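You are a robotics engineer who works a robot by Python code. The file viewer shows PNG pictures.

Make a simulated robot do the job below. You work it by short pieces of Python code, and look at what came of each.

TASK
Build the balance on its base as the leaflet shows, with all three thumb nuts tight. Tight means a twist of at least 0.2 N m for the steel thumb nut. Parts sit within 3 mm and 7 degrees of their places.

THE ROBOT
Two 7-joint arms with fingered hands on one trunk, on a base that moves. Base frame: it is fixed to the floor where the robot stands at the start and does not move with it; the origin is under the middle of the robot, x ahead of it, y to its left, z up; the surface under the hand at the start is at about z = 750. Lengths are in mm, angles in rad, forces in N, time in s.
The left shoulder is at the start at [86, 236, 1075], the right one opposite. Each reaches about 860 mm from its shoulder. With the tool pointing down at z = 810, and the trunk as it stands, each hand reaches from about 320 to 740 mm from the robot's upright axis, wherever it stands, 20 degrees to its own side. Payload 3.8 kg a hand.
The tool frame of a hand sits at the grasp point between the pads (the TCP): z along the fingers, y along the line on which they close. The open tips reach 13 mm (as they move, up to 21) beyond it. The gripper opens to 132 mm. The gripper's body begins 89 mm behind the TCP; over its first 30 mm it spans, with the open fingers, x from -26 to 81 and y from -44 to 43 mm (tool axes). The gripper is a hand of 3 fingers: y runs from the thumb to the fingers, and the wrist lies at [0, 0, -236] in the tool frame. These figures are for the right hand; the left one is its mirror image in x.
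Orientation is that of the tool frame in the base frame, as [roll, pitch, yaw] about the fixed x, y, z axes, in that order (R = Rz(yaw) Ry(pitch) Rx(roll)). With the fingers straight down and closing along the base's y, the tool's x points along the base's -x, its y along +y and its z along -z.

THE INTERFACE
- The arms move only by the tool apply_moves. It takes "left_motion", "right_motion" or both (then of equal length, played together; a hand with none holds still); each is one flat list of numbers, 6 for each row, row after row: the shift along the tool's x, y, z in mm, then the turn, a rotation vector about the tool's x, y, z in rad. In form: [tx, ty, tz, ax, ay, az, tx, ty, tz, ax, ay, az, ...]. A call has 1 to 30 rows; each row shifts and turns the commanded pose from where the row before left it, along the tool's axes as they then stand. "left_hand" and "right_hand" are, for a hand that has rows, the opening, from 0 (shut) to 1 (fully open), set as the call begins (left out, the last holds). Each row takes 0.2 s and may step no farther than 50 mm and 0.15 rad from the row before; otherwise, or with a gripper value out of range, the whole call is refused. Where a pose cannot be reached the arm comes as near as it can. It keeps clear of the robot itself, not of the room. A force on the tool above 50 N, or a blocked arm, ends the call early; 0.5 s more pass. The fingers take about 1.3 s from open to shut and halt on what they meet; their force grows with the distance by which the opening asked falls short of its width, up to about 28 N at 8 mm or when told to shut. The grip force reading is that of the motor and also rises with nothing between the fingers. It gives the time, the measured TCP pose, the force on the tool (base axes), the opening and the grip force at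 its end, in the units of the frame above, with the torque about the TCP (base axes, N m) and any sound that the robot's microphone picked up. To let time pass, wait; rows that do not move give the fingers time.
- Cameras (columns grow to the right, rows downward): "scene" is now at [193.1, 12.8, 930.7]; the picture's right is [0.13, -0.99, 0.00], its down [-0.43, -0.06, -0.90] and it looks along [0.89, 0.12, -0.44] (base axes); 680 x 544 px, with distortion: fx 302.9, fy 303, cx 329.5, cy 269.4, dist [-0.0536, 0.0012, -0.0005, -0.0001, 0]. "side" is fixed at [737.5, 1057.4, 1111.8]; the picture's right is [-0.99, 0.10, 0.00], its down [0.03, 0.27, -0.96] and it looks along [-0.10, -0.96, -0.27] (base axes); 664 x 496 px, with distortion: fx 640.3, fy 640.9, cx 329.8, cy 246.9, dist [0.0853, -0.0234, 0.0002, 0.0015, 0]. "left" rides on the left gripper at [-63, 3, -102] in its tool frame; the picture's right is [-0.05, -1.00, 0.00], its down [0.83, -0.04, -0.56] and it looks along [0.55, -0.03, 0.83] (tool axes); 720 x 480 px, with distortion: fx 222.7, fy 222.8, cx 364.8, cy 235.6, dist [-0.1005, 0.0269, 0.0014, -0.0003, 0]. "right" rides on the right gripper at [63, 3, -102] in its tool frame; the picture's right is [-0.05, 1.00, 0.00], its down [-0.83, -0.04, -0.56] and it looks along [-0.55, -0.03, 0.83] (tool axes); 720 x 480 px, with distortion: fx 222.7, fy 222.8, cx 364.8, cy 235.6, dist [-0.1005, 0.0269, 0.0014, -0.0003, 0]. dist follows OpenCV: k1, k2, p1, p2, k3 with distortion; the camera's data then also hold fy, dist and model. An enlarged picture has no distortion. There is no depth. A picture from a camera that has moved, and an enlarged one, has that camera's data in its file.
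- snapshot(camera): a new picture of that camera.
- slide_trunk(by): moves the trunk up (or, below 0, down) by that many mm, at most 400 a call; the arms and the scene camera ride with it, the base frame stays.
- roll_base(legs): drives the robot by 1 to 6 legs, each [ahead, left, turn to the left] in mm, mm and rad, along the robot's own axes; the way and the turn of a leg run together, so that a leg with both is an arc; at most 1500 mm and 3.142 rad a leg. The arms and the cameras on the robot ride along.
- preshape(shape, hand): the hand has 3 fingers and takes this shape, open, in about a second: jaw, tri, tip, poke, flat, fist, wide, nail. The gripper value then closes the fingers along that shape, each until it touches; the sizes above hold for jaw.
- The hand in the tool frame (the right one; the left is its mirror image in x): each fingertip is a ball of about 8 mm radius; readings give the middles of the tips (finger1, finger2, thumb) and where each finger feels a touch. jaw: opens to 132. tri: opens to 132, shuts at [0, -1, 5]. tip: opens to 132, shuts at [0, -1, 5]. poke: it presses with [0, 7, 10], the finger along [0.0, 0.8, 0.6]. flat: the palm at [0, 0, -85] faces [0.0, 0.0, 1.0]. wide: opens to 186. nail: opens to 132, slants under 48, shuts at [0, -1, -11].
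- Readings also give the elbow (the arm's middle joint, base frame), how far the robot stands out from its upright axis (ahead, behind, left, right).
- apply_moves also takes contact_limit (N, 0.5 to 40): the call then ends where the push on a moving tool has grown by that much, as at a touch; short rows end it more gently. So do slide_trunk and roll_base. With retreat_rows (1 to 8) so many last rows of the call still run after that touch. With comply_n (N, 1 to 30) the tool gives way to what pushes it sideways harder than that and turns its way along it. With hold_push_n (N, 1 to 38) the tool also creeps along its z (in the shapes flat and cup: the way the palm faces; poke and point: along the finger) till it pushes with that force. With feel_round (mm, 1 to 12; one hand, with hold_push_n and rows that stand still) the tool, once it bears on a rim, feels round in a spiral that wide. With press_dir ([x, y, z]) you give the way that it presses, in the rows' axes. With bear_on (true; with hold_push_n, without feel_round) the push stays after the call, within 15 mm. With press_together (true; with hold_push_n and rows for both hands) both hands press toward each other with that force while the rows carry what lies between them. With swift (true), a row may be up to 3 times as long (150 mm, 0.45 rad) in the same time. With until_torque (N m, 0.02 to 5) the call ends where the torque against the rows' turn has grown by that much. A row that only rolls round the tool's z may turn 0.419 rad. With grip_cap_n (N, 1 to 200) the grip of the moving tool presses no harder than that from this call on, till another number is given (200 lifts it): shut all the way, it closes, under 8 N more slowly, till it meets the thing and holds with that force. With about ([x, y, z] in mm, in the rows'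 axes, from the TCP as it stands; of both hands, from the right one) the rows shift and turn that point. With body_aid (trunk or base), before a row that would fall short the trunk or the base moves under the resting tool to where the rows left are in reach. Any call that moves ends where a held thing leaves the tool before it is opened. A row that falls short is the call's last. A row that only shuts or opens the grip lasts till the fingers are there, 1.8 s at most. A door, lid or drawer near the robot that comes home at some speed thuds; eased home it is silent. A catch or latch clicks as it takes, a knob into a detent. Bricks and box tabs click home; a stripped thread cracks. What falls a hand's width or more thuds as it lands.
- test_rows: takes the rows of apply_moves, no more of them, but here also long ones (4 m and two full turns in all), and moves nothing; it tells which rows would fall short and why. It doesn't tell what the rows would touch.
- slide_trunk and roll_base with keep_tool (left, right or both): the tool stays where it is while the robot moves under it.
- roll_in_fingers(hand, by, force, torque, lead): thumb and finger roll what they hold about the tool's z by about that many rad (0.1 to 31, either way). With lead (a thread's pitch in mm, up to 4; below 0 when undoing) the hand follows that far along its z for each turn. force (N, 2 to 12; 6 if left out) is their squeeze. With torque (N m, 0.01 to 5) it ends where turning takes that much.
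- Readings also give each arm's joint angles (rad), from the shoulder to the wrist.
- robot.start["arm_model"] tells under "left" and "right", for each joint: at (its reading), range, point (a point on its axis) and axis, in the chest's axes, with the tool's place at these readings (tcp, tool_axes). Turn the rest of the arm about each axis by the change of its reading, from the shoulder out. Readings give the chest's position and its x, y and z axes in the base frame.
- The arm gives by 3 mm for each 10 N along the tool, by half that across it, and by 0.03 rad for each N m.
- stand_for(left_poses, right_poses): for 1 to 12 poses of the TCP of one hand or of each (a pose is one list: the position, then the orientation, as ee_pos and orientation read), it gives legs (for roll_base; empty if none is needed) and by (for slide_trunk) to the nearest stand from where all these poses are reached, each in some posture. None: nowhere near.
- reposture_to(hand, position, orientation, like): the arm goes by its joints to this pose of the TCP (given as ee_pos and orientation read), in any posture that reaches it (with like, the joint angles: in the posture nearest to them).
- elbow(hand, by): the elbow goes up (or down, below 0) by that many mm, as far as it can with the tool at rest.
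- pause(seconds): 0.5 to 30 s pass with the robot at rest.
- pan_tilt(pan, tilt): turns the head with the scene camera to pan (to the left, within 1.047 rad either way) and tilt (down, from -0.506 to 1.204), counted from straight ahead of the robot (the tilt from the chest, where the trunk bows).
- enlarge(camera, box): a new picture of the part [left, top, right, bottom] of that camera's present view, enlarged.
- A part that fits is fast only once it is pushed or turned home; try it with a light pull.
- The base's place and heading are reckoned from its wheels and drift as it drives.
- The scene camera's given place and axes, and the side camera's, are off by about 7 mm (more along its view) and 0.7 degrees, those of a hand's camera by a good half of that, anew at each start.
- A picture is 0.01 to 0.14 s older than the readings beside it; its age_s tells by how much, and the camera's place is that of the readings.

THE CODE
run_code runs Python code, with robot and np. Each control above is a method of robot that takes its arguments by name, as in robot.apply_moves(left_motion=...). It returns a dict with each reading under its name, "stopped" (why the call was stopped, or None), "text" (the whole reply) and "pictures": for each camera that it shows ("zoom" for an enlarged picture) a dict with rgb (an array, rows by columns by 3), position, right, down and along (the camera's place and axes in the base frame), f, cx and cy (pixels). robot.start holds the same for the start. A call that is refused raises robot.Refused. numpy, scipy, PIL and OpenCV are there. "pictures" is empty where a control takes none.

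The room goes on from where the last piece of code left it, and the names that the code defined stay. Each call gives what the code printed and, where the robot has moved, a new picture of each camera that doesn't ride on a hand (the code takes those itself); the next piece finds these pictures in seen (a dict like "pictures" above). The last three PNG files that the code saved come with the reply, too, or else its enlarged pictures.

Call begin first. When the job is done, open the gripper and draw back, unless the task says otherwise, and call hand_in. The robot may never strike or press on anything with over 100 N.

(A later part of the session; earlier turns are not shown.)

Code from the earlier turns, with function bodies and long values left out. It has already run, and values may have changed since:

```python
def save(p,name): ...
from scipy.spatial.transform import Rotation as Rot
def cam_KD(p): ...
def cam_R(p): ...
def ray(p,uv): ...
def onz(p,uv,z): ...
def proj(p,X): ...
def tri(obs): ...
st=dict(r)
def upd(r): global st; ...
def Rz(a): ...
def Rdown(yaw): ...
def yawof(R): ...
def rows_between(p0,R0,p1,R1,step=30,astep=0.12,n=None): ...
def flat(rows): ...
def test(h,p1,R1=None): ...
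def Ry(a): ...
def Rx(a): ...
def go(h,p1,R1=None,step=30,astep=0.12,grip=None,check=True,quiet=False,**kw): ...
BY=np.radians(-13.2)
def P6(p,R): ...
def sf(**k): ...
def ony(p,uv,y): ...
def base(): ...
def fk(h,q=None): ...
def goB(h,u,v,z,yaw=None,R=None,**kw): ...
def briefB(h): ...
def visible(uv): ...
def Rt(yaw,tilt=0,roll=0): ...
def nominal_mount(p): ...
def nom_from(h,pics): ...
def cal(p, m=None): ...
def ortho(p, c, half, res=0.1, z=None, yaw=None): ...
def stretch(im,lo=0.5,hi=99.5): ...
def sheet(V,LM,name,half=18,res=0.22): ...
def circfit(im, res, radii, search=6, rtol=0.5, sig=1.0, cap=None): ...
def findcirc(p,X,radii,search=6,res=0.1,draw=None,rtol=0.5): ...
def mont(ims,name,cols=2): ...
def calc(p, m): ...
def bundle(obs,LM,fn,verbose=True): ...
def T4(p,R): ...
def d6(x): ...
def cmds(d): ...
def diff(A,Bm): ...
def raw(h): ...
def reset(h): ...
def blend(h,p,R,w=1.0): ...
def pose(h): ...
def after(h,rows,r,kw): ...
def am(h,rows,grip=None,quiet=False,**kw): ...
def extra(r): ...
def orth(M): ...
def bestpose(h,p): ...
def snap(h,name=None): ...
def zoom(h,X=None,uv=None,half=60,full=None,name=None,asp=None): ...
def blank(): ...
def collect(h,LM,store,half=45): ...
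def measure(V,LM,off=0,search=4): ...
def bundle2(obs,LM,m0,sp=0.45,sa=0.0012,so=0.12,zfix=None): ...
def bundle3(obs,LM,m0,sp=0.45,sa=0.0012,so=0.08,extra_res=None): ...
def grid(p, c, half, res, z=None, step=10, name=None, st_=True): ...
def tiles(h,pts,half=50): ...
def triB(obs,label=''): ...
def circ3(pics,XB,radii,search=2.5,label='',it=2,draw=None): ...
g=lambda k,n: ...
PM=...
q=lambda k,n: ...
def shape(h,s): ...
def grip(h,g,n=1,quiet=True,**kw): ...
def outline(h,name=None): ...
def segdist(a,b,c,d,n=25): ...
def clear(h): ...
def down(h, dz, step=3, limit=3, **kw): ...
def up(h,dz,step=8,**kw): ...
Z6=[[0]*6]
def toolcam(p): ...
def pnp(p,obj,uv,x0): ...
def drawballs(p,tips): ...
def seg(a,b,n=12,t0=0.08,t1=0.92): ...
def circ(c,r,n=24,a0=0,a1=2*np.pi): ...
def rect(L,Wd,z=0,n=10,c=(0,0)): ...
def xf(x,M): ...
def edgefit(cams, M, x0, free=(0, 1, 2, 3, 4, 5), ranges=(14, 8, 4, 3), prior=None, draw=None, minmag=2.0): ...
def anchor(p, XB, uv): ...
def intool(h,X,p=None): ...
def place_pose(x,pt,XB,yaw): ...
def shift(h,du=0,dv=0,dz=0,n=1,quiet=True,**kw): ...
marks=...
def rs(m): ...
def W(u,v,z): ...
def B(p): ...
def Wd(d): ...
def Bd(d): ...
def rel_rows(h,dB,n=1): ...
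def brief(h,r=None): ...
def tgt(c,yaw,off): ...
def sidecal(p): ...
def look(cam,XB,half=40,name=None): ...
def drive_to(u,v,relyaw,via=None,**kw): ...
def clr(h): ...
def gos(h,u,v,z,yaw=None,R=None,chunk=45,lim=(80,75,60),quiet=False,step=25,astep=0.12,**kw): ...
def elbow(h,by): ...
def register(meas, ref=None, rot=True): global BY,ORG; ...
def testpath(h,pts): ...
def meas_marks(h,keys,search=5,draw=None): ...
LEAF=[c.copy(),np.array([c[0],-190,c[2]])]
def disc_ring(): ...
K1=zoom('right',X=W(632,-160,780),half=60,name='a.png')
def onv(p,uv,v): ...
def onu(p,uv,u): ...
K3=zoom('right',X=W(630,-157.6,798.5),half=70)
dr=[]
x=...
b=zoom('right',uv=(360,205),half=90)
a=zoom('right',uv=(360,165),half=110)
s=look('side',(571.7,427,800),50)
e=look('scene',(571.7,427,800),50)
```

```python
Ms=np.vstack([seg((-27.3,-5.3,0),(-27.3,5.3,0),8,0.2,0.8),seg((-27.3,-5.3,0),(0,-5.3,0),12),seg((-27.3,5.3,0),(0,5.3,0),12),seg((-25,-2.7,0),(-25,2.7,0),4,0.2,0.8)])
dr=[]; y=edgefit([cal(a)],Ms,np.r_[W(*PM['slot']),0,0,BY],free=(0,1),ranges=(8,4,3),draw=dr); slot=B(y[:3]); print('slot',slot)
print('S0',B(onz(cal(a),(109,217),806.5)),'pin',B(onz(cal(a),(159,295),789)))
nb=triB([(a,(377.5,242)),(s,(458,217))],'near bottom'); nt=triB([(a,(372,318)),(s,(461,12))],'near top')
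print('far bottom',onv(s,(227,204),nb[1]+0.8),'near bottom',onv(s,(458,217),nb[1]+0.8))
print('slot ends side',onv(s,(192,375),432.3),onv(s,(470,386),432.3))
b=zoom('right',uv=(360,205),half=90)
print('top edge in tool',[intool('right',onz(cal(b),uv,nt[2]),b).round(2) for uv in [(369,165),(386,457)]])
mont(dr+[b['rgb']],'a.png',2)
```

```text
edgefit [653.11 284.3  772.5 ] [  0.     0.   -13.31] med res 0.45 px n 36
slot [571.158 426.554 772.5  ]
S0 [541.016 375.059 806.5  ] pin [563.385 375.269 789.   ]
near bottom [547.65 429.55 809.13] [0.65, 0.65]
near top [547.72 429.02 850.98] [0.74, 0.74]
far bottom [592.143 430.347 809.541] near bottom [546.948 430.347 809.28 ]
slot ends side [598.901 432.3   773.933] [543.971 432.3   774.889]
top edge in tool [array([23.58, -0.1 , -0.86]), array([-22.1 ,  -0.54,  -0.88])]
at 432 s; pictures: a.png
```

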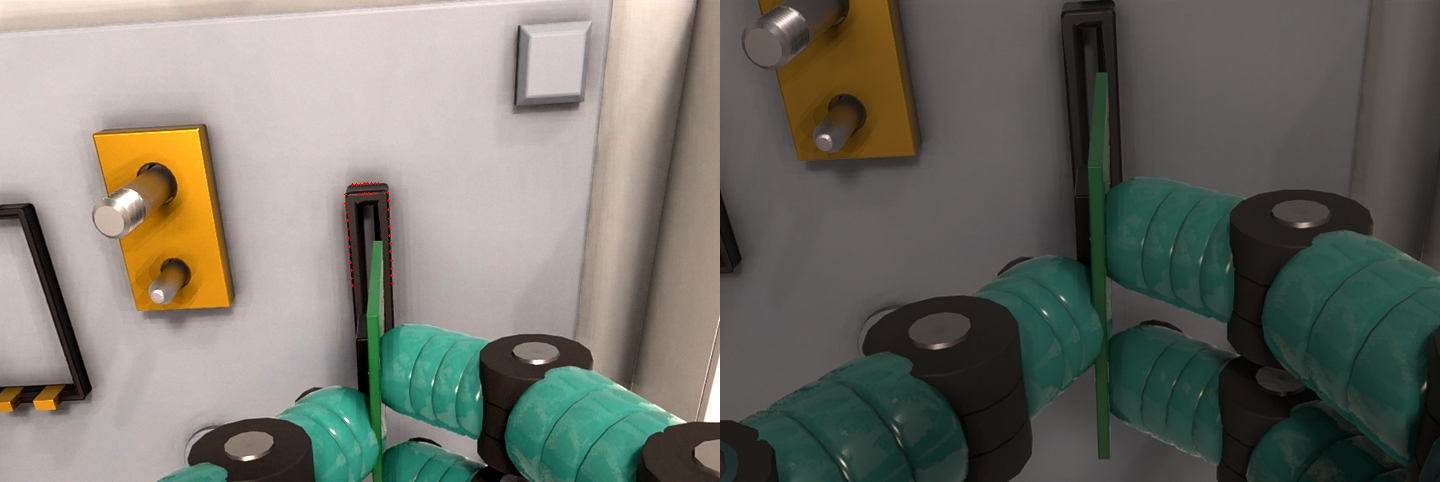

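```python
elbow('right',50)
p=B(pose('right')[0])
gos('right',p[0]+1.5,p[1]-2.0,817.5,1.7,step=8,chunk=20)
a=zoom('right',uv=(360,180),half=70); s=look('side',(571.7,427,780),32); e=look('scene',(560,427,778),28)
mont([a['rgb'],s['rgb'],e['rgb']],'a.png',2)
```

```text
>> right_touch: [[12.1, 0.1, 4.9], [-11.5, -0.7, 5.1], [0.5, -1.4, 5.4]]
leaflet top to axes: upper arm 191 forearm 144 hand 196; elbow [ 495.  169. 1211.]
right B=[573.1 425.6 817.4] raw=[572.8 425.6 816.2] yaw=1.7 tilt=0.2 FB=[ 0.5 -0.3 -0.4] TB=[ 0.01  0.02 -0.01] w=0.1 gf=9.8
   min clearance [174. 121. 192.] now [174. 121. 192.] elbow [ 500.  171. 1193.]
at 435 s; pictures: scene, side, a.png
```

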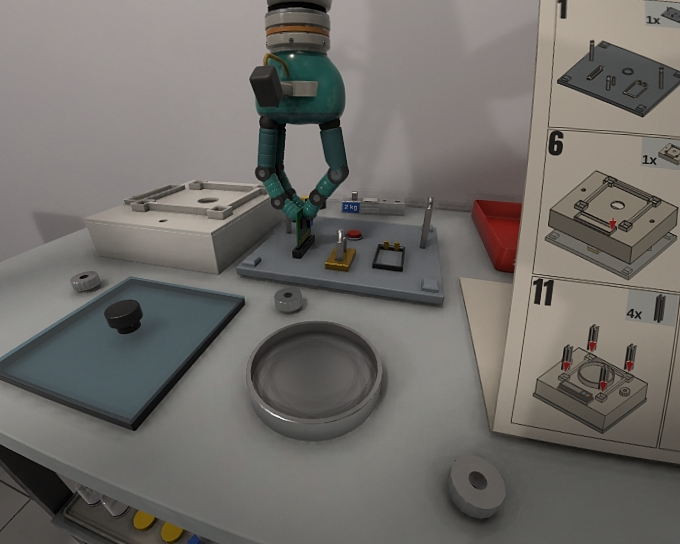

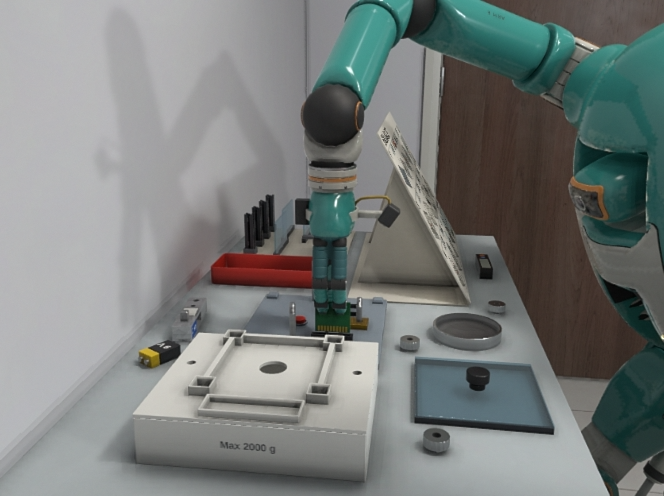

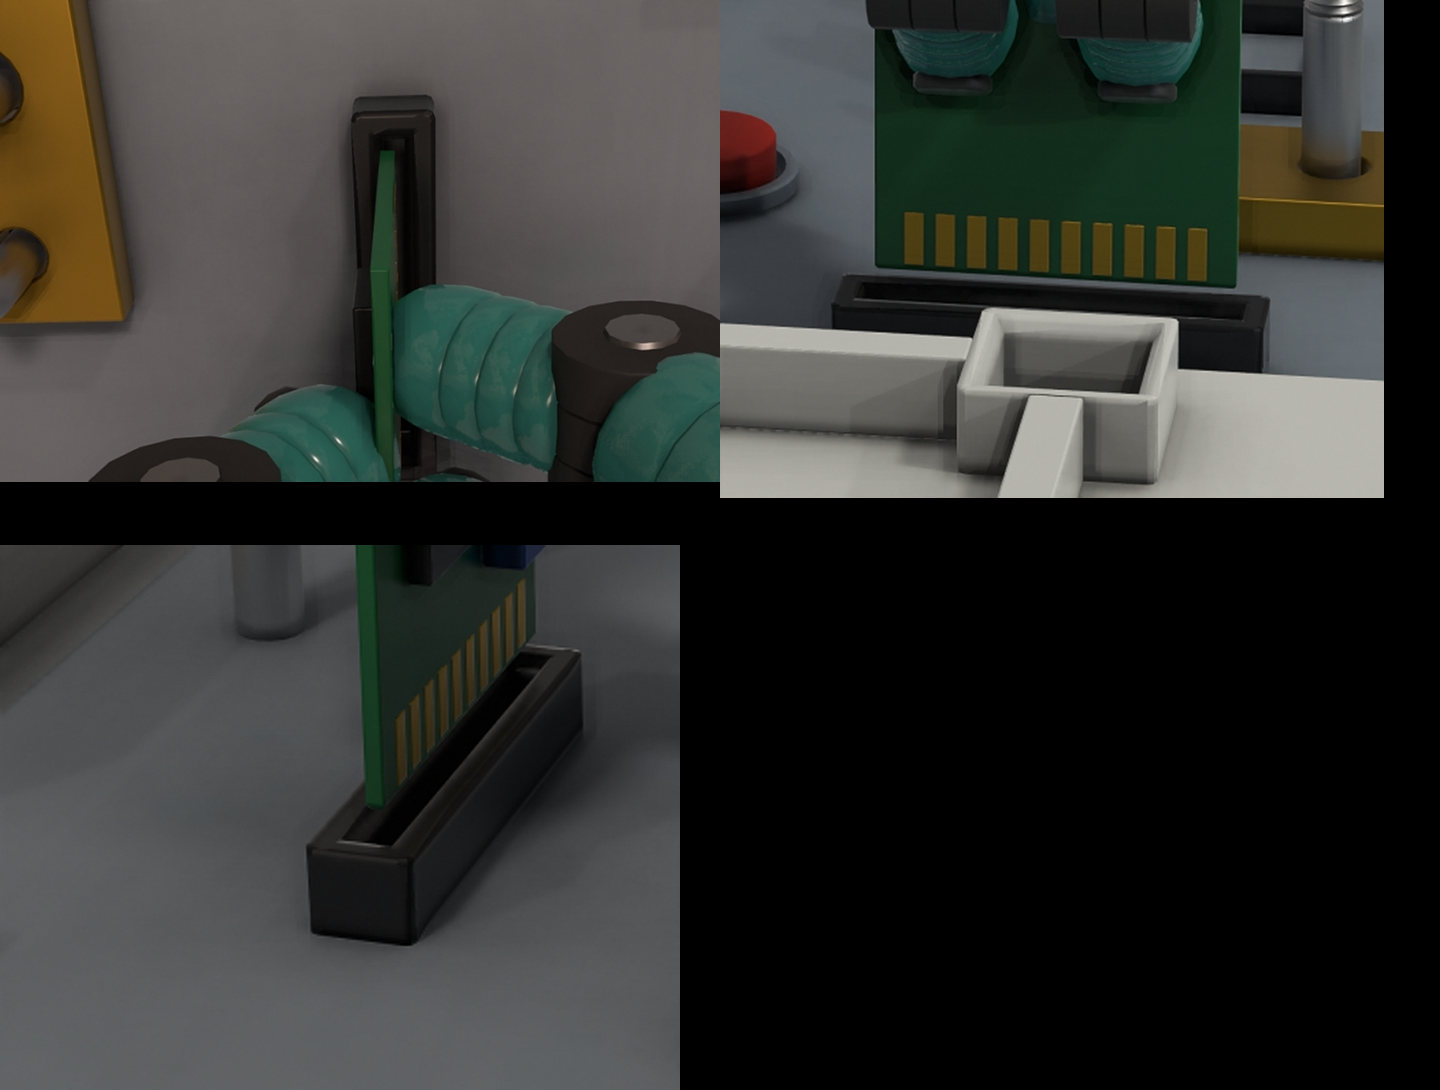

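```python
shift('right',0.5,0.8,0)
r=down('right',16,step=1,limit=4); print(clear('right'))
a=zoom('right',uv=(360,200),half=70); e=look('scene',(560,427,778),32)
mont([a['rgb'],e['rgb']],'a.png',2)
```

```text
right B=[572.6 427.6 805.8] raw=[572.6 427.6 805.8] yaw=1.6 tilt=0.1 FB=[-0.2 -1.6  0.2] TB=[ 0.   -0.01  0.02] w=0.1 gf=9.7 STOP
   >> right_touch: [[11.6, 1.2, 5.0], [-11.1, 0.4, 4.3], [0.6, -2.1, 5.7]] | heard: snap | stopped in row 16 (right hand): the force on the tool changed by as much as was asked; the commanded pose now lies on the row's line, as far along as the tool got
leaflet top to axes: upper arm 166 forearm 113 hand 194; elbow [ 501.  174. 1184.]
at 439 s; pictures: scene, side, a.png
```

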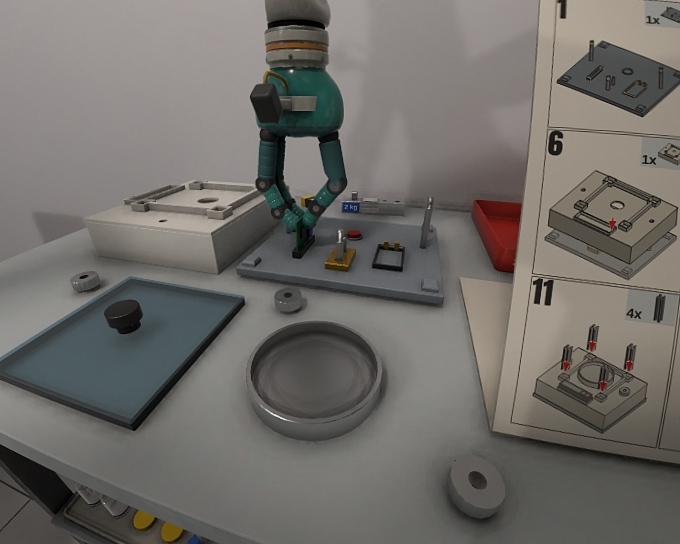

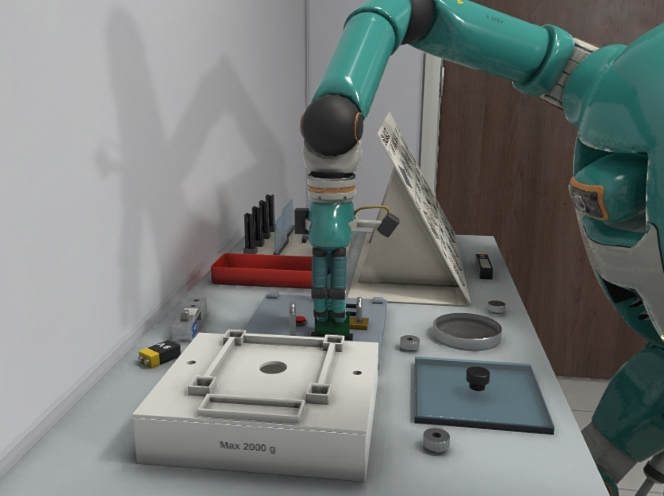

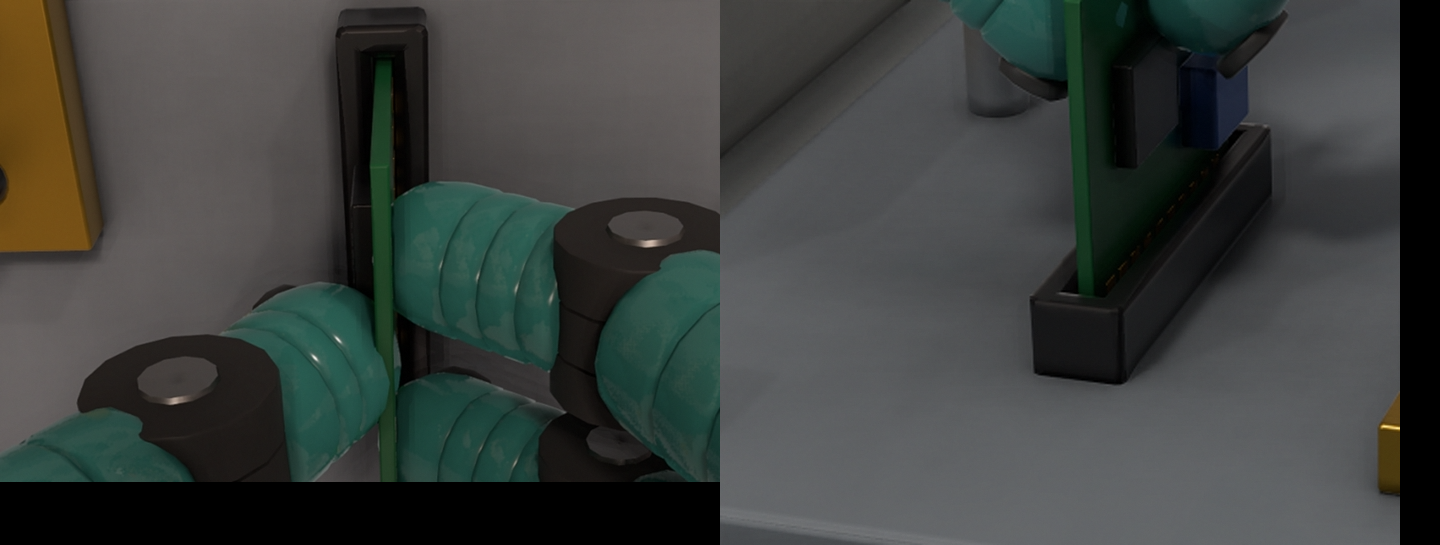

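```python
r=am('right',Z6*6,hold_push_n=5)
shift('right',0,0,1.2)
grip('right',25/132,quiet=False)
up('right',60,step=10)
s=look('side',(571.7,427,790),32); 
print('top corners',proj(s,W(548.7,427.8,805.5)),proj(s,W(594.7,427.8,805.5)))
a=zoom('right',X=W(571.7,427,790),half=60)
mont([a['rgb'],s['rgb']],'a.png',2)
```

```text
right B=[572.7 427.6 805.4] raw=[572.7 427.6 805.4] yaw=1.5 tilt=0.0 FB=[-0.8 -1.1  3.5] TB=[-0.03  0.01  0.03] w=0.1 gf=9.9
   >> left_mean force: [0.01, 0.05, -0.02] | right_mean force: [-0.25, -1.04, 4.21] | right_touch: [[11.9, 0.7, 4.8], [-11.3, -0.1, 5.0], [-0.2, -2.5, 5.8]]
right B=[572.7 427.6 806.6] raw=[572.7 426.9 803.7] yaw=1.5 tilt=0.1 FB=[-0.2 -1.  -0.6] TB=[ 0.03 -0.   -0.01] w=24.4 gf=0.0
   >> left_mean force: [0.12, 0.0, -0.18] | right_mean force: [0.11, -0.28, 1.19]
right B=[573.  426.5 865.2] raw=[573.2 425.4 863.8] yaw=1.5 tilt=0.1 FB=[-0.8  0.5 -0.1] TB=[ 0.04 -0.    0.  ] w=24.5 gf=0.1
top corners [516.083 146.925] [150.337 128.182]
at 443 s; pictures: scene, side, a.png
```

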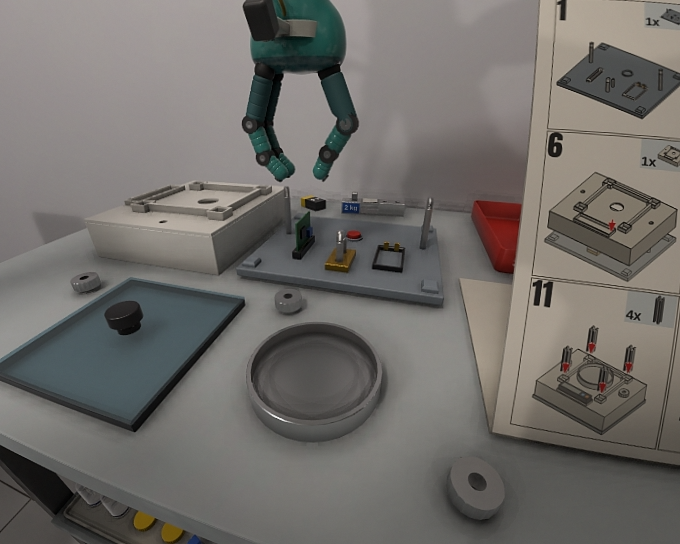

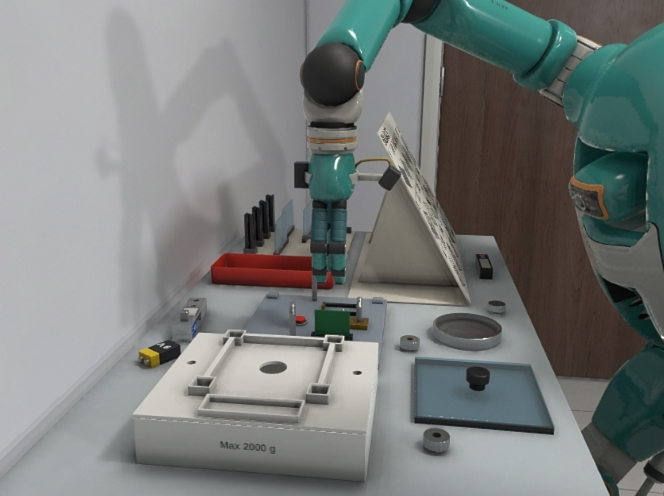

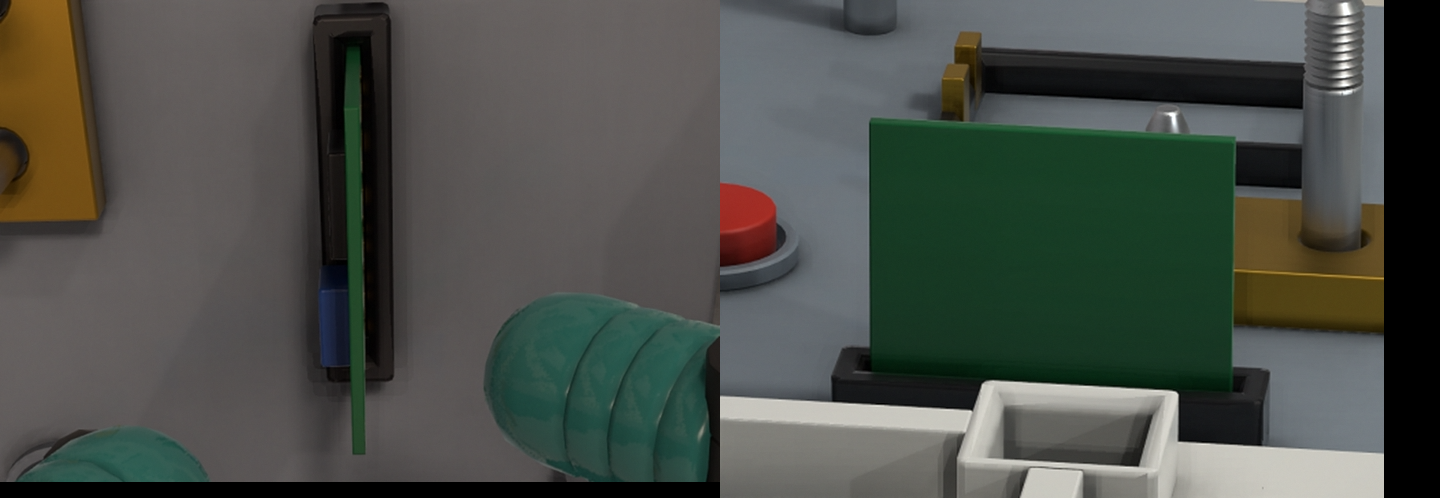

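```python
gos('right',560,390,1090,10,quiet=True); gos('right',490,170,1090,15)
r=drive_to(72,240,-15); brief('left'); upd(robot.pan_tilt(pan=0.5,tilt=0.5))
gos('left',560,500,960,0)
gos('left',600,480,900,0)
marks['DK']=None
dr=[]; m1=meas_marks('left',['H0','NA','H1','H2'],draw=dr); print({k:B(v) for k,v in m1.items()})
mont(dr,'a.png',4)
```

```text
right B=[ 490.   169.9 1090.1] raw=[ 490.   168.6 1091.3] yaw=15.0 tilt=0.2 FB=[-0.9 -0.2  0.6] TB=[-0.01 -0.   -0.01] w=24.5 gf=0.1
   min clearance [248. 262.  74.] now [251. 262.  82.] elbow [ 433. -116. 1262.]
base [ 73.855 237.341] rel heading -14.932402294949979 None
left B=[ 438.9  558.  1080.3] raw=[ 438.9  558.  1080.3] yaw=0.6 tilt=0.1 FB=[-0.9 -0.3 -0.3] TB=[-0.02  0.04  0.03] w=131.1 gf=0.1
left B=[559.9 500.1 959.9] raw=[559.6 500.7 959.2] yaw=0.0 tilt=0.1 FB=[-0.5 -0.1  0.3] TB=[ 0.01 -0.03  0.01] w=131.1 gf=0.1
   min clearance [379. 317. 263.] now [380. 317. 263.] elbow [ 361.  721. 1164.]
left B=[600.1 480.  900. ] raw=[601.  479.9 899.7] yaw=0.0 tilt=0.1 FB=[ 1.  -1.1 -0.2] TB=[0.01 0.   0.  ] w=131.1 gf=0.1
   min clearance [381. 277. 251.] now [381. 277. 251.] elbow [ 404.  704. 1131.]
{'H0': array([614.921, 586.073, 801.404]), 'NA': array([469.868, 407.544, 763.882]), 'H1': array([705.193, 585.759, 801.477]), 'H2': array([524.743, 586.366, 801.469])}
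at 462 s; pictures: scene, side, a.png
```

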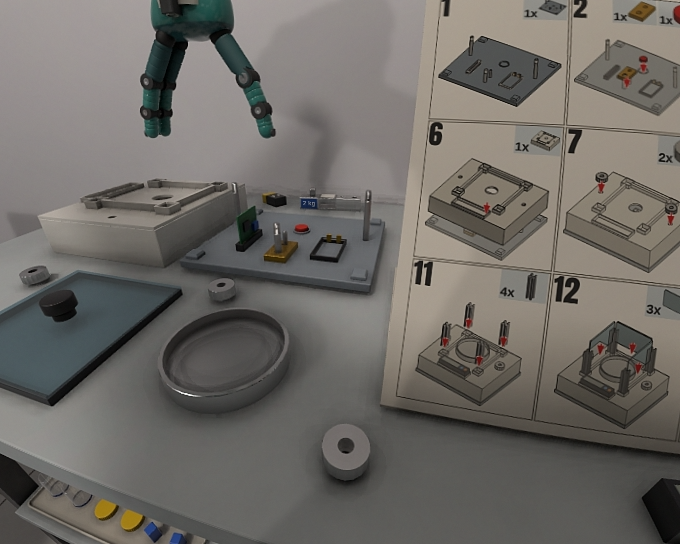

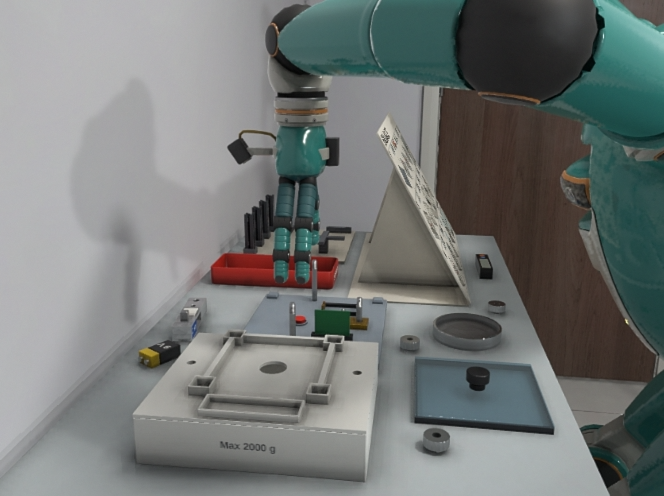

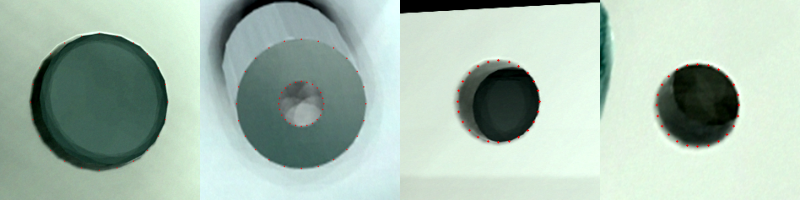

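```python
print('skirting foot',B(onz(cal(K1),(50,411),0)),B(onz(cal(K1),(200,406),0)))
for zz in (70,90,110): print('skirt top',zz,B(onz(cal(K1),(50,463),zz)),B(onz(cal(K1),(50,438),zz)))
Ssn=sidecal(robot.snapshot(camera='side')['pictures']['side'])
print('skirt side',[B(onz(Ssn,uv,751.5)) for uv in [(0,478),(0,468),(100,375)]])
grip('left',60/132)
gos('left',700,470,880,90,quiet=True); gos('left',750,470,850,146.9)
Ba=zoom('left',X=W(782,481,765),half=70,name='a.png')
```

```text
skirting foot [ 828.602 -471.077    0.   ] [ 831.501 -344.859    0.   ]
skirt top 70 [ 853.054 -458.44    70.   ] [ 833.789 -454.148   70.   ]
skirt top 90 [ 847.928 -452.132   90.   ] [ 829.052 -447.926   90.   ]
skirt top 110 [ 842.802 -445.823  110.   ] [ 824.314 -441.704  110.   ]
skirt side [array([834.084, 728.717, 751.5  ]), array([843.195, 715.061, 751.5  ]), array([838.837, 532.914, 751.5  ])]
left B=[750.  469.9 850.1] raw=[750.1 468.7 851.6] yaw=146.9 tilt=0.3 FB=[0.1 0.1 0.6] TB=[-0.01  0.02  0.01] w=60.0 gf=0.1
   min clearance [347. 313. 304.] now [347. 319. 321.] elbow [ 491.  619. 1082.]
at 472 s; pictures: scene, side, a.png
```

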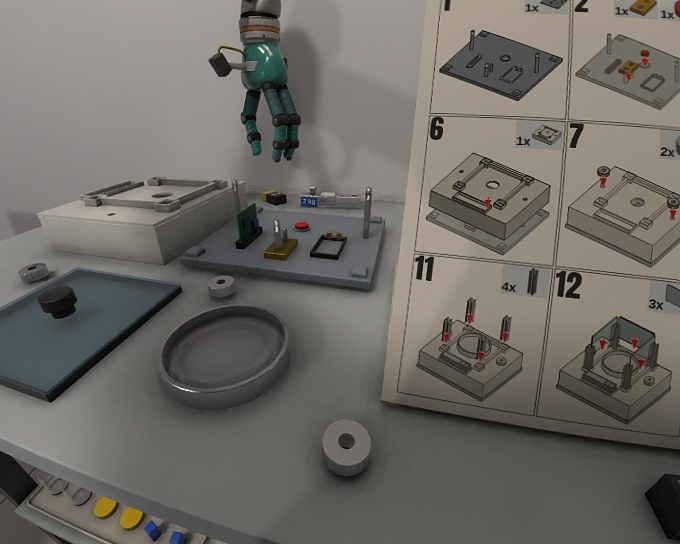

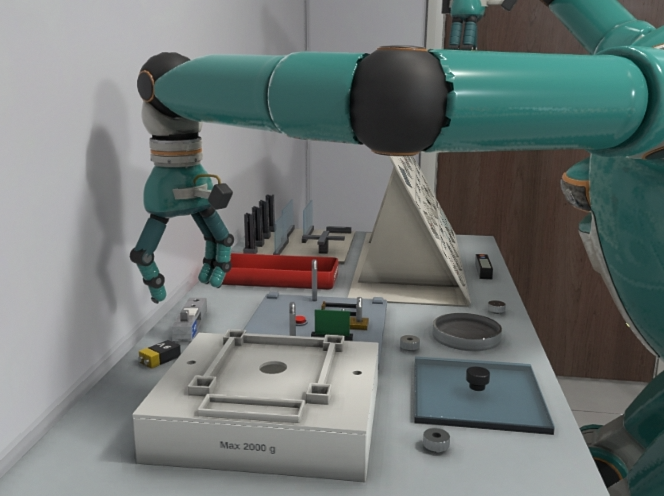

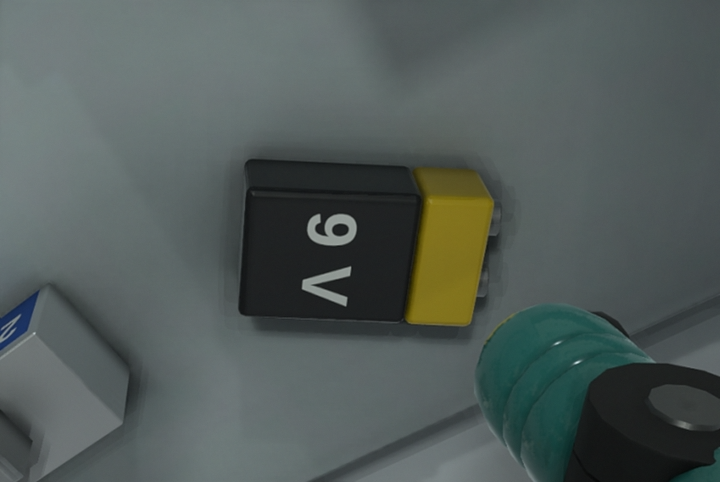

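```python
cs=np.array([B(onz(cal(Ba),uv,768.0)) for uv in [(247,191),(494,198),(473,326),(239,316)]]); print(cs)
print('bottom edge',B(onz(cal(Ba),(246,159),751.5)),B(onz(cal(Ba),(477,169),751.5)),'terminal',B(onz(cal(Ba),(501,222),760)))
bc=cs.mean(0); d=((cs[1]-cs[0])+(cs[2]-cs[3]))[:2]; bty=np.degrees(np.arctan2(d[1],d[0])); print(bc,bty,np.linalg.norm(d)/2,np.linalg.norm(cs[0]-cs[3]),np.linalg.norm(cs[1]-cs[2]))
grip('left',36/132); print(st['left_fingertips'])
gos('left',750,470,850,bty,quiet=True)
t=tgt(bc,bty,(-3,-0.5)); print(t)
gos('left',t[0]-6,t[1],810,bty)
Bb=zoom('left',X=W(*bc),half=70); s=look('side',(800,490,830),70)
mont([Bb['rgb'],s['rgb']],'a.png',2)
```

```text
[[761.597 469.859 768.   ]
 [784.791 507.039 768.   ]
 [806.604 493.755 768.   ]
 [782.392 456.413 768.   ]]
bottom edge [761.678 469.997 751.5  ] [785.504 506.94  751.5  ] terminal [793.604 506.571 760.   ]
[783.846 481.766 768.   ] 57.537787763239244 44.16161402583853 24.763397084109126 25.539253536980276
[[-12.4, 24.9, 4.8], [12.2, 26.3, 5.1], [-0.2, -26.9, 4.0]]
[781.814 479.504]
left B=[775.8 479.5 810.1] raw=[775.4 479.7 810.8] yaw=57.5 tilt=0.3 FB=[0.6 0.2 0.5] TB=[-0.    0.02  0.01] w=36.4 gf=0.1
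   min clearance [334. 322. 334.] now [334. 323. 348.] elbow [ 503.  598. 1061.]
at 480 s; pictures: scene, side, a.png
```

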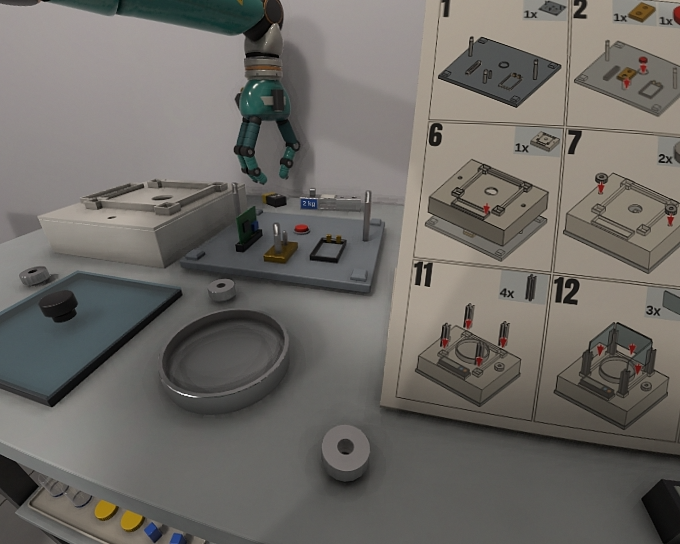

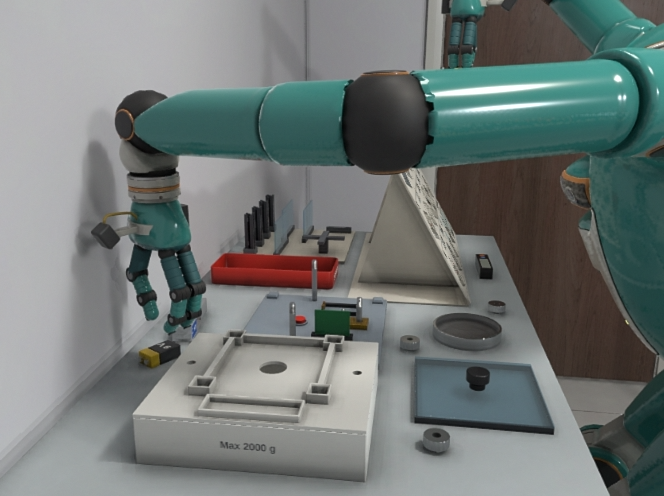

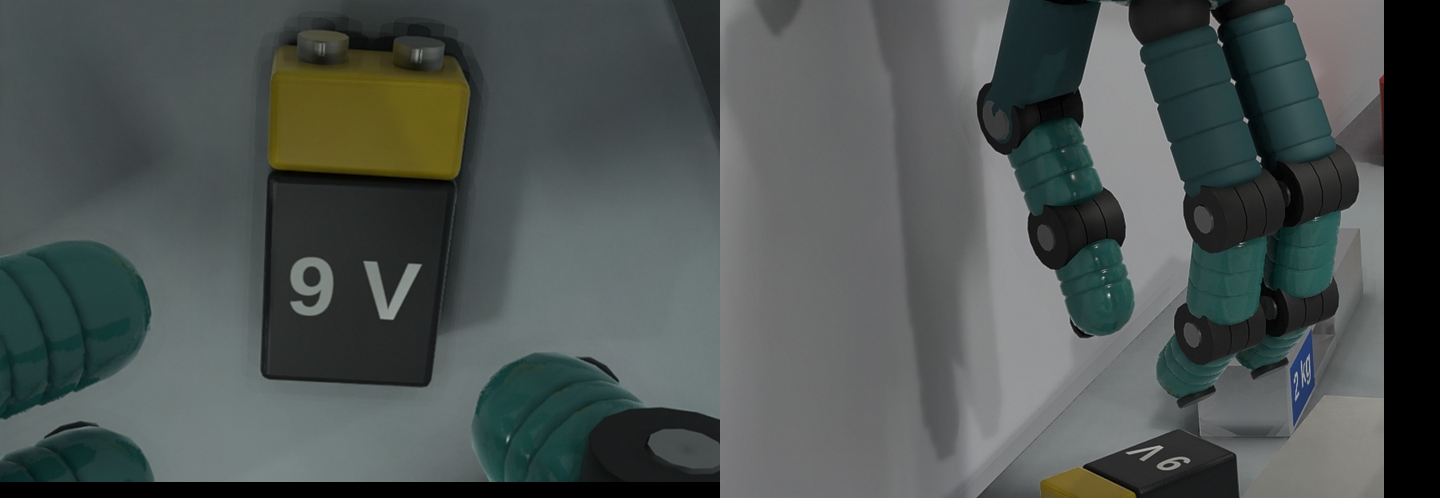

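```python
cs=np.array([B(onz(cal(Bb),uv,767.7)) for uv in [(261,379),(270,82),(471,89),(431,387)]]); print(cs)
bc2=cs.mean(0); d=((cs[1]-cs[0])+(cs[2]-cs[3]))[:2]; bty2=np.degrees(np.arctan2(d[1],d[0])); print(bc2,bty2,np.linalg.norm(d)/2,np.linalg.norm(cs[0]-cs[3]))
bc=(bc+bc2)/2; bty=(bty+bty2)/2
t=tgt(bc,bty,(-2,-0.5))
r=goB('left',t[0],t[1],805,bty,step=3,contact_limit=3)
if not r['stopped']: r=down('left',805-766.5,step=3,limit=3)
a=zoom('left',uv=(360,225),half=110); s=look('side',(770,490,790),60)
mont([a['rgb'],s['rgb']],'a.png',2)
```

```text
[[761.365 470.454 767.7  ]
 [784.522 506.515 767.7  ]
 [806.487 493.064 767.7  ]
 [782.818 456.752 767.7  ]]
[783.798 481.696 767.7  ] 57.09627505743448 43.1004814737951 25.455335433324354
left B=[782.3 480.4 805. ] raw=[781.4 481.  805.3] yaw=57.3 tilt=0.2 FB=[ 0.3  0.5 -0.3] TB=[ 0.03 -0.02  0.01] w=36.4 gf=0.0
left B=[782.3 480.4 766.5] raw=[783.  480.1 766.8] yaw=57.3 tilt=0.1 FB=[-0.4 -0.7  0.1] TB=[0.01 0.01 0.  ] w=36.4 gf=0.0
at 484 s; pictures: scene, side, a.png
```

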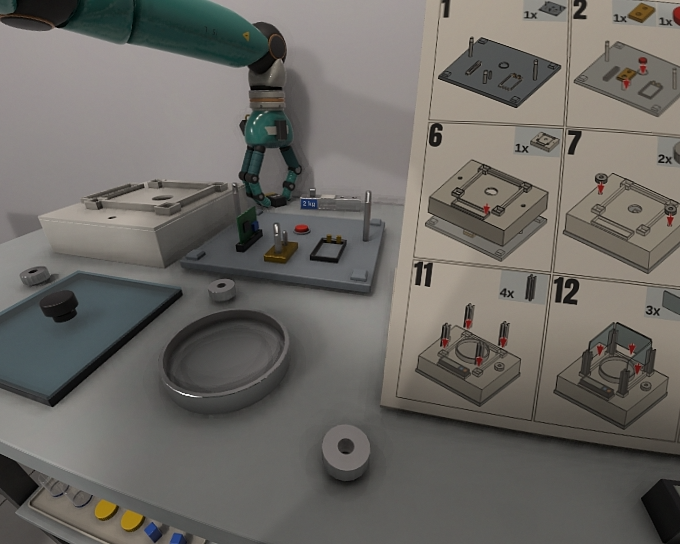

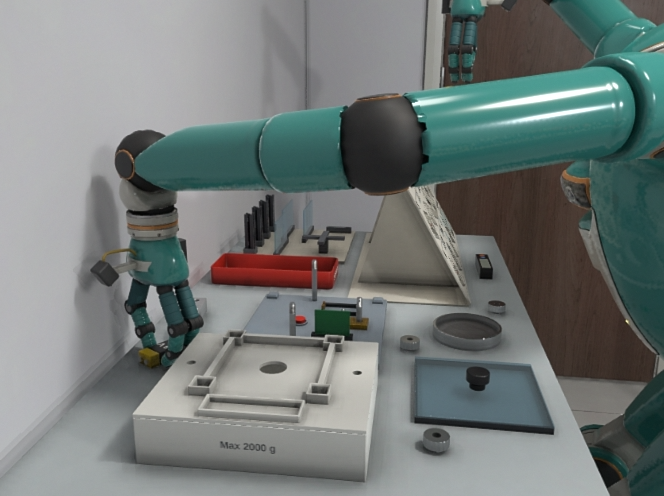

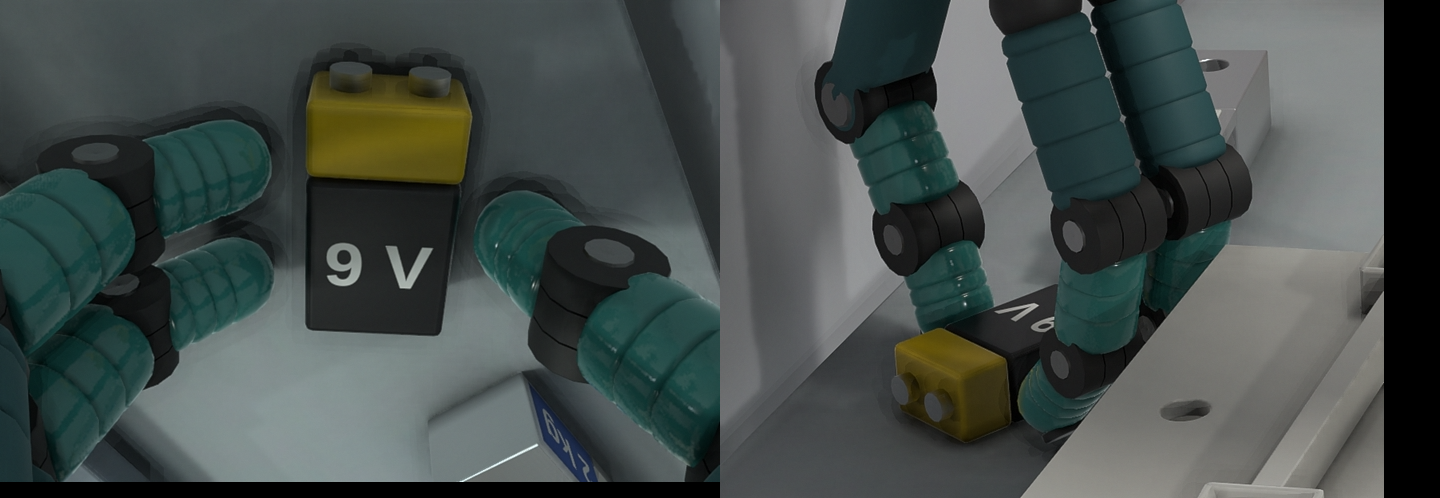

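```python
r=grip('left',0,n=4,quiet=False,grip_cap_n=10); print(st['left_fingertips'])
up('left',30,step=6)
p=B(pose('left')[0]); gos('left',p[0]-15,p[1]-5,860,quiet=True,step=12)
gos('left',660,380,865,0,step=20,quiet=True)
gos('left',571,323.5,850,0,step=15); print(st.get('left_touch'))
gos('left',571,323.5,815,0,step=10)
a=zoom('left',uv=(360,195),half=120); s=look('side',(571,323,790),45); e=look('scene',(571,323,790),50)
mont([a['rgb'],s['rgb'],e['rgb']],'a.png',2)
```

```text
left B=[782.3 480.4 766.5] raw=[783.  480.2 766.8] yaw=57.3 tilt=0.1 FB=[-0.6  0.1  0.2] TB=[-0.01  0.01  0.01] w=23.2 gf=10.2
   >> left_mean force: [0.14, 0.0, 0.01] | left_touch: [[-10.4, 13.2, 5.0], [12.2, 15.2, 5.3], [-0.2, -12.1, 3.8]] | right_mean force: [0.19, -0.08, 0.08]
[[-13.1, 19.9, 4.8], [12.1, 19.3, 4.9], [0.2, -18.5, 4.6]]
left B=[782.3 480.3 796.5] raw=[781.9 479.9 796.2] yaw=57.3 tilt=0.2 FB=[ 0.5 -0.1 -1.1] TB=[0.05 0.04 0.  ] w=23.2 gf=9.9
   >> left_touch: [[-10.6, 13.9, 4.9], [12.1, 14.7, 4.0], [0.5, -12.3, 4.5]]
left B=[571.  323.5 850.1] raw=[571.1 323.4 851.3] yaw=0.0 tilt=0.2 FB=[ 0.2 -0.3 -0.1] TB=[ 0.01 -0.03 -0.01] w=21.8 gf=10.2
   min clearance [343. 116.  94.] now [343. 116.  94.] elbow [ 496.  612. 1079.]
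[[-11.5, 12.1, 4.8], [11.9, 14.0, 4.6], [-0.6, -11.9, 4.5]]
left B=[570.9 323.5 814.8] raw=[570.1 323.7 812.7] yaw=0.0 tilt=0.1 FB=[ 0.2 -0.1  0.1] TB=[0.01 0.   0.01] w=21.8 gf=10.1
   min clearance [342. 100.  95.] now [342. 100.  95.] elbow [ 496.  613. 1062.]
at 497 s; pictures: scene, side, a.png
```

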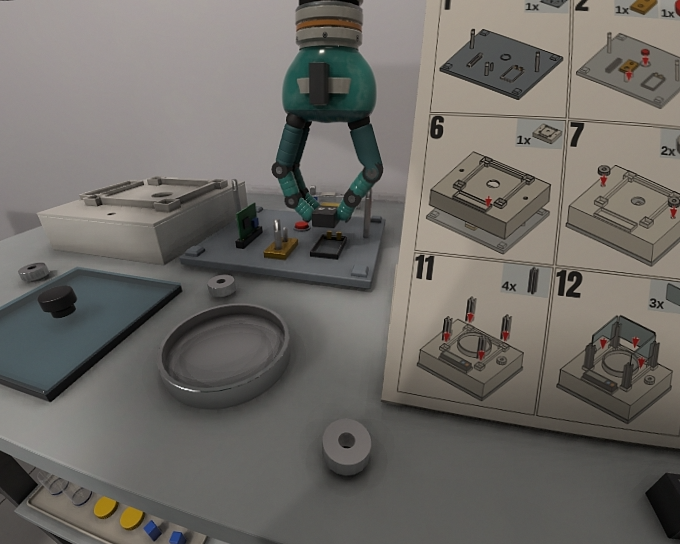

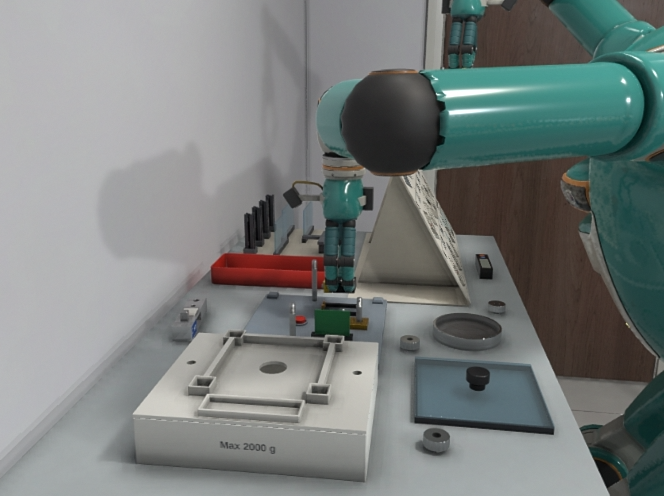

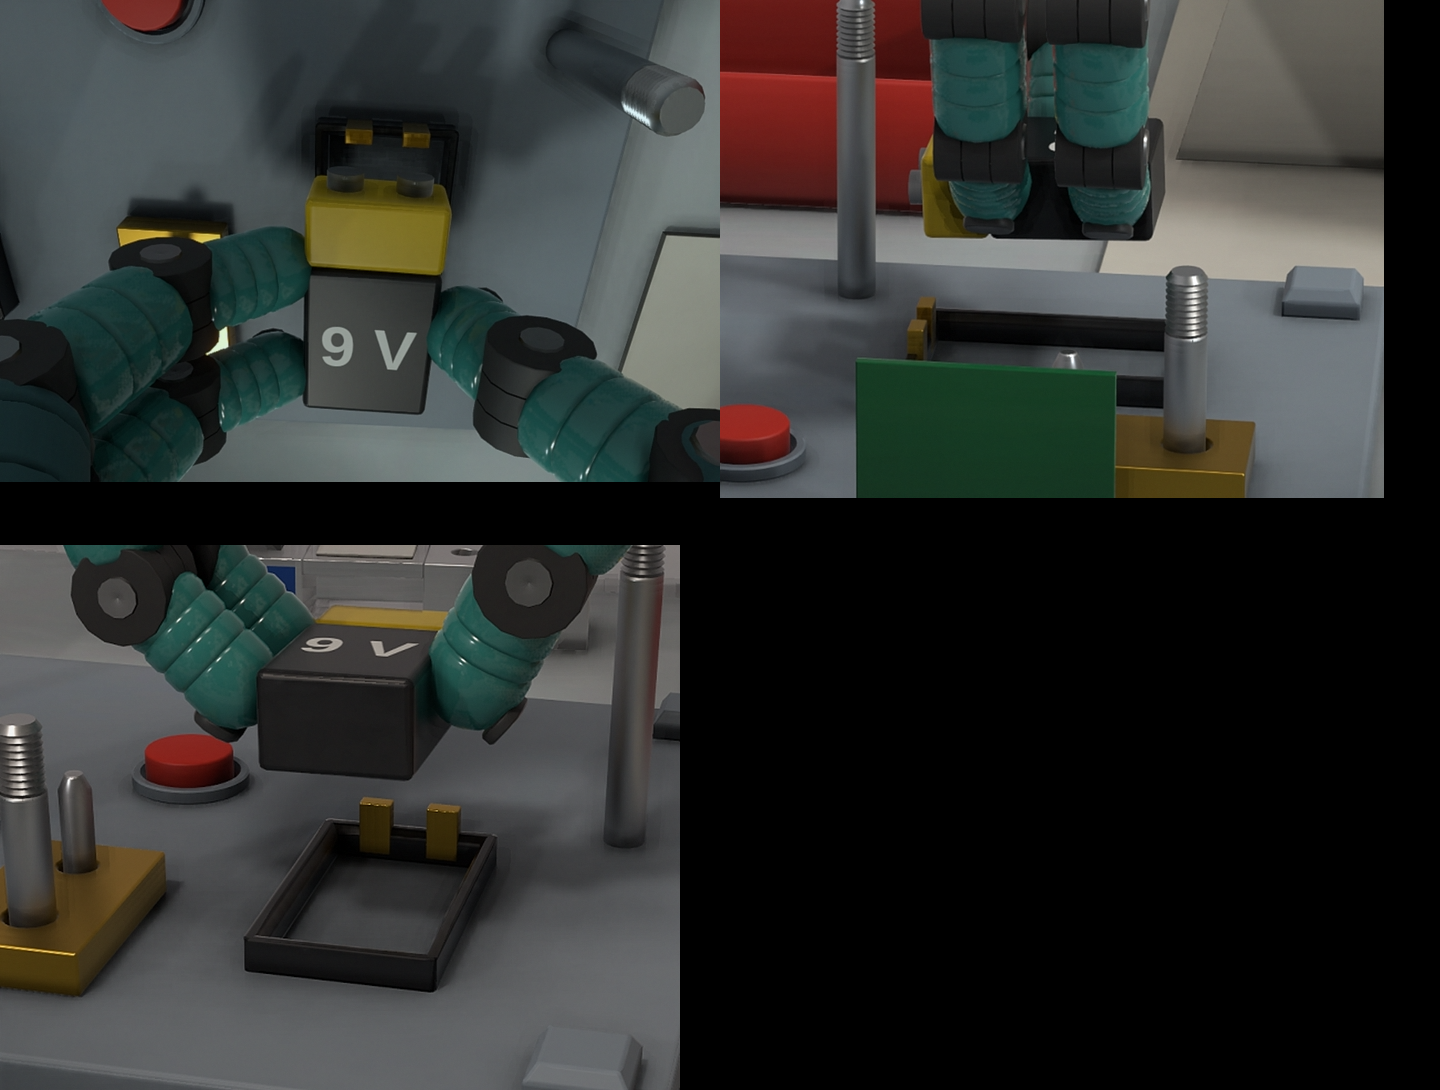

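```python
print('yellow end',onv(s,(205,228),337),'black end',onv(s,(435,230),337),'terminal',onv(s,(189,185),331),'bottom',onv(s,(400,240),336),onv(s,(230,237),336))
print('contact inner',onv(s,(208,325),332.5),'outer',onv(s,(188,325),332.5))
zt=816.2
cs=np.array([B(onz(cal(a),uv,zt-0.7)) for uv in [(303,406),(307,205),(451,213),(424,414)]]); print(cs,cs.mean(0))
d=((cs[1]-cs[0])+(cs[2]-cs[3]))[:2]; print('yaw',np.degrees(np.arctan2(d[1],d[0])))
print('contacts top',B(onz(cal(a),(358,137),775.3)),B(onz(cal(a),(416,141),775.3)),'holder far corners',B(onz(cal(a),(316,124),769.5)),B(onz(cal(a),(459,130),769.5)),'SR',B(onz(cal(a),(680,110),829.3)))
blank()
```

```text
yellow end [595.12  337.    798.442] black end [550.194 337.    800.278] terminal [599.117 331.    805.014] bottom [557.06  336.    797.514] [590.336 336.    796.459]
contact inner [595.126 332.5   776.544] outer [599.104 332.5   776.333]
[[554.033 337.279 815.5  ]
 [596.606 336.27  815.5  ]
 [596.566 311.833 815.5  ]
 [553.371 312.214 815.5  ]] [575.144 324.399 815.5  ]
yaw -0.9293042280859812
contacts top [598.494 328.724 775.3  ] [598.347 315.862 775.3  ] holder far corners [599.425 338.456 769.5  ] [599.914 305.854 769.5  ] SR [617.413 284.727 829.3  ]
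at 497 s; pictures: a.png
```

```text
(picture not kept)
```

```python
def RB(rx=0,ry=0,rz=0): return Rz(BY)@Rot.from_rotvec(np.radians([rx,ry,rz])).as_matrix()@Rz(-BY)
p,R=pose('left'); pb=B(p)
gos('left',pb[0]-3.2,pb[1]-2.0,pb[2]-23,R=RB(0,-1.5,0.9)@R,step=6)
a=zoom('left',uv=(360,195),half=90); s=look('side',(571,323,778),35); e=look('scene',(560,323,775),35)
mont([a['rgb'],s['rgb'],e['rgb']],'a.png',2)
```

```text
left B=[567.7 321.4 791.8] raw=[567.9 320.3 791.1] yaw=0.9 tilt=1.3 FB=[ 0.   0.4 -0.2] TB=[-0.02 -0.04 -0.01] w=21.8 gf=10.1
   min clearance [340.  89.  88.] now [340.  89.  88.] elbow [ 496.  611. 1050.]
at 498 s; pictures: scene, side, a.png
```

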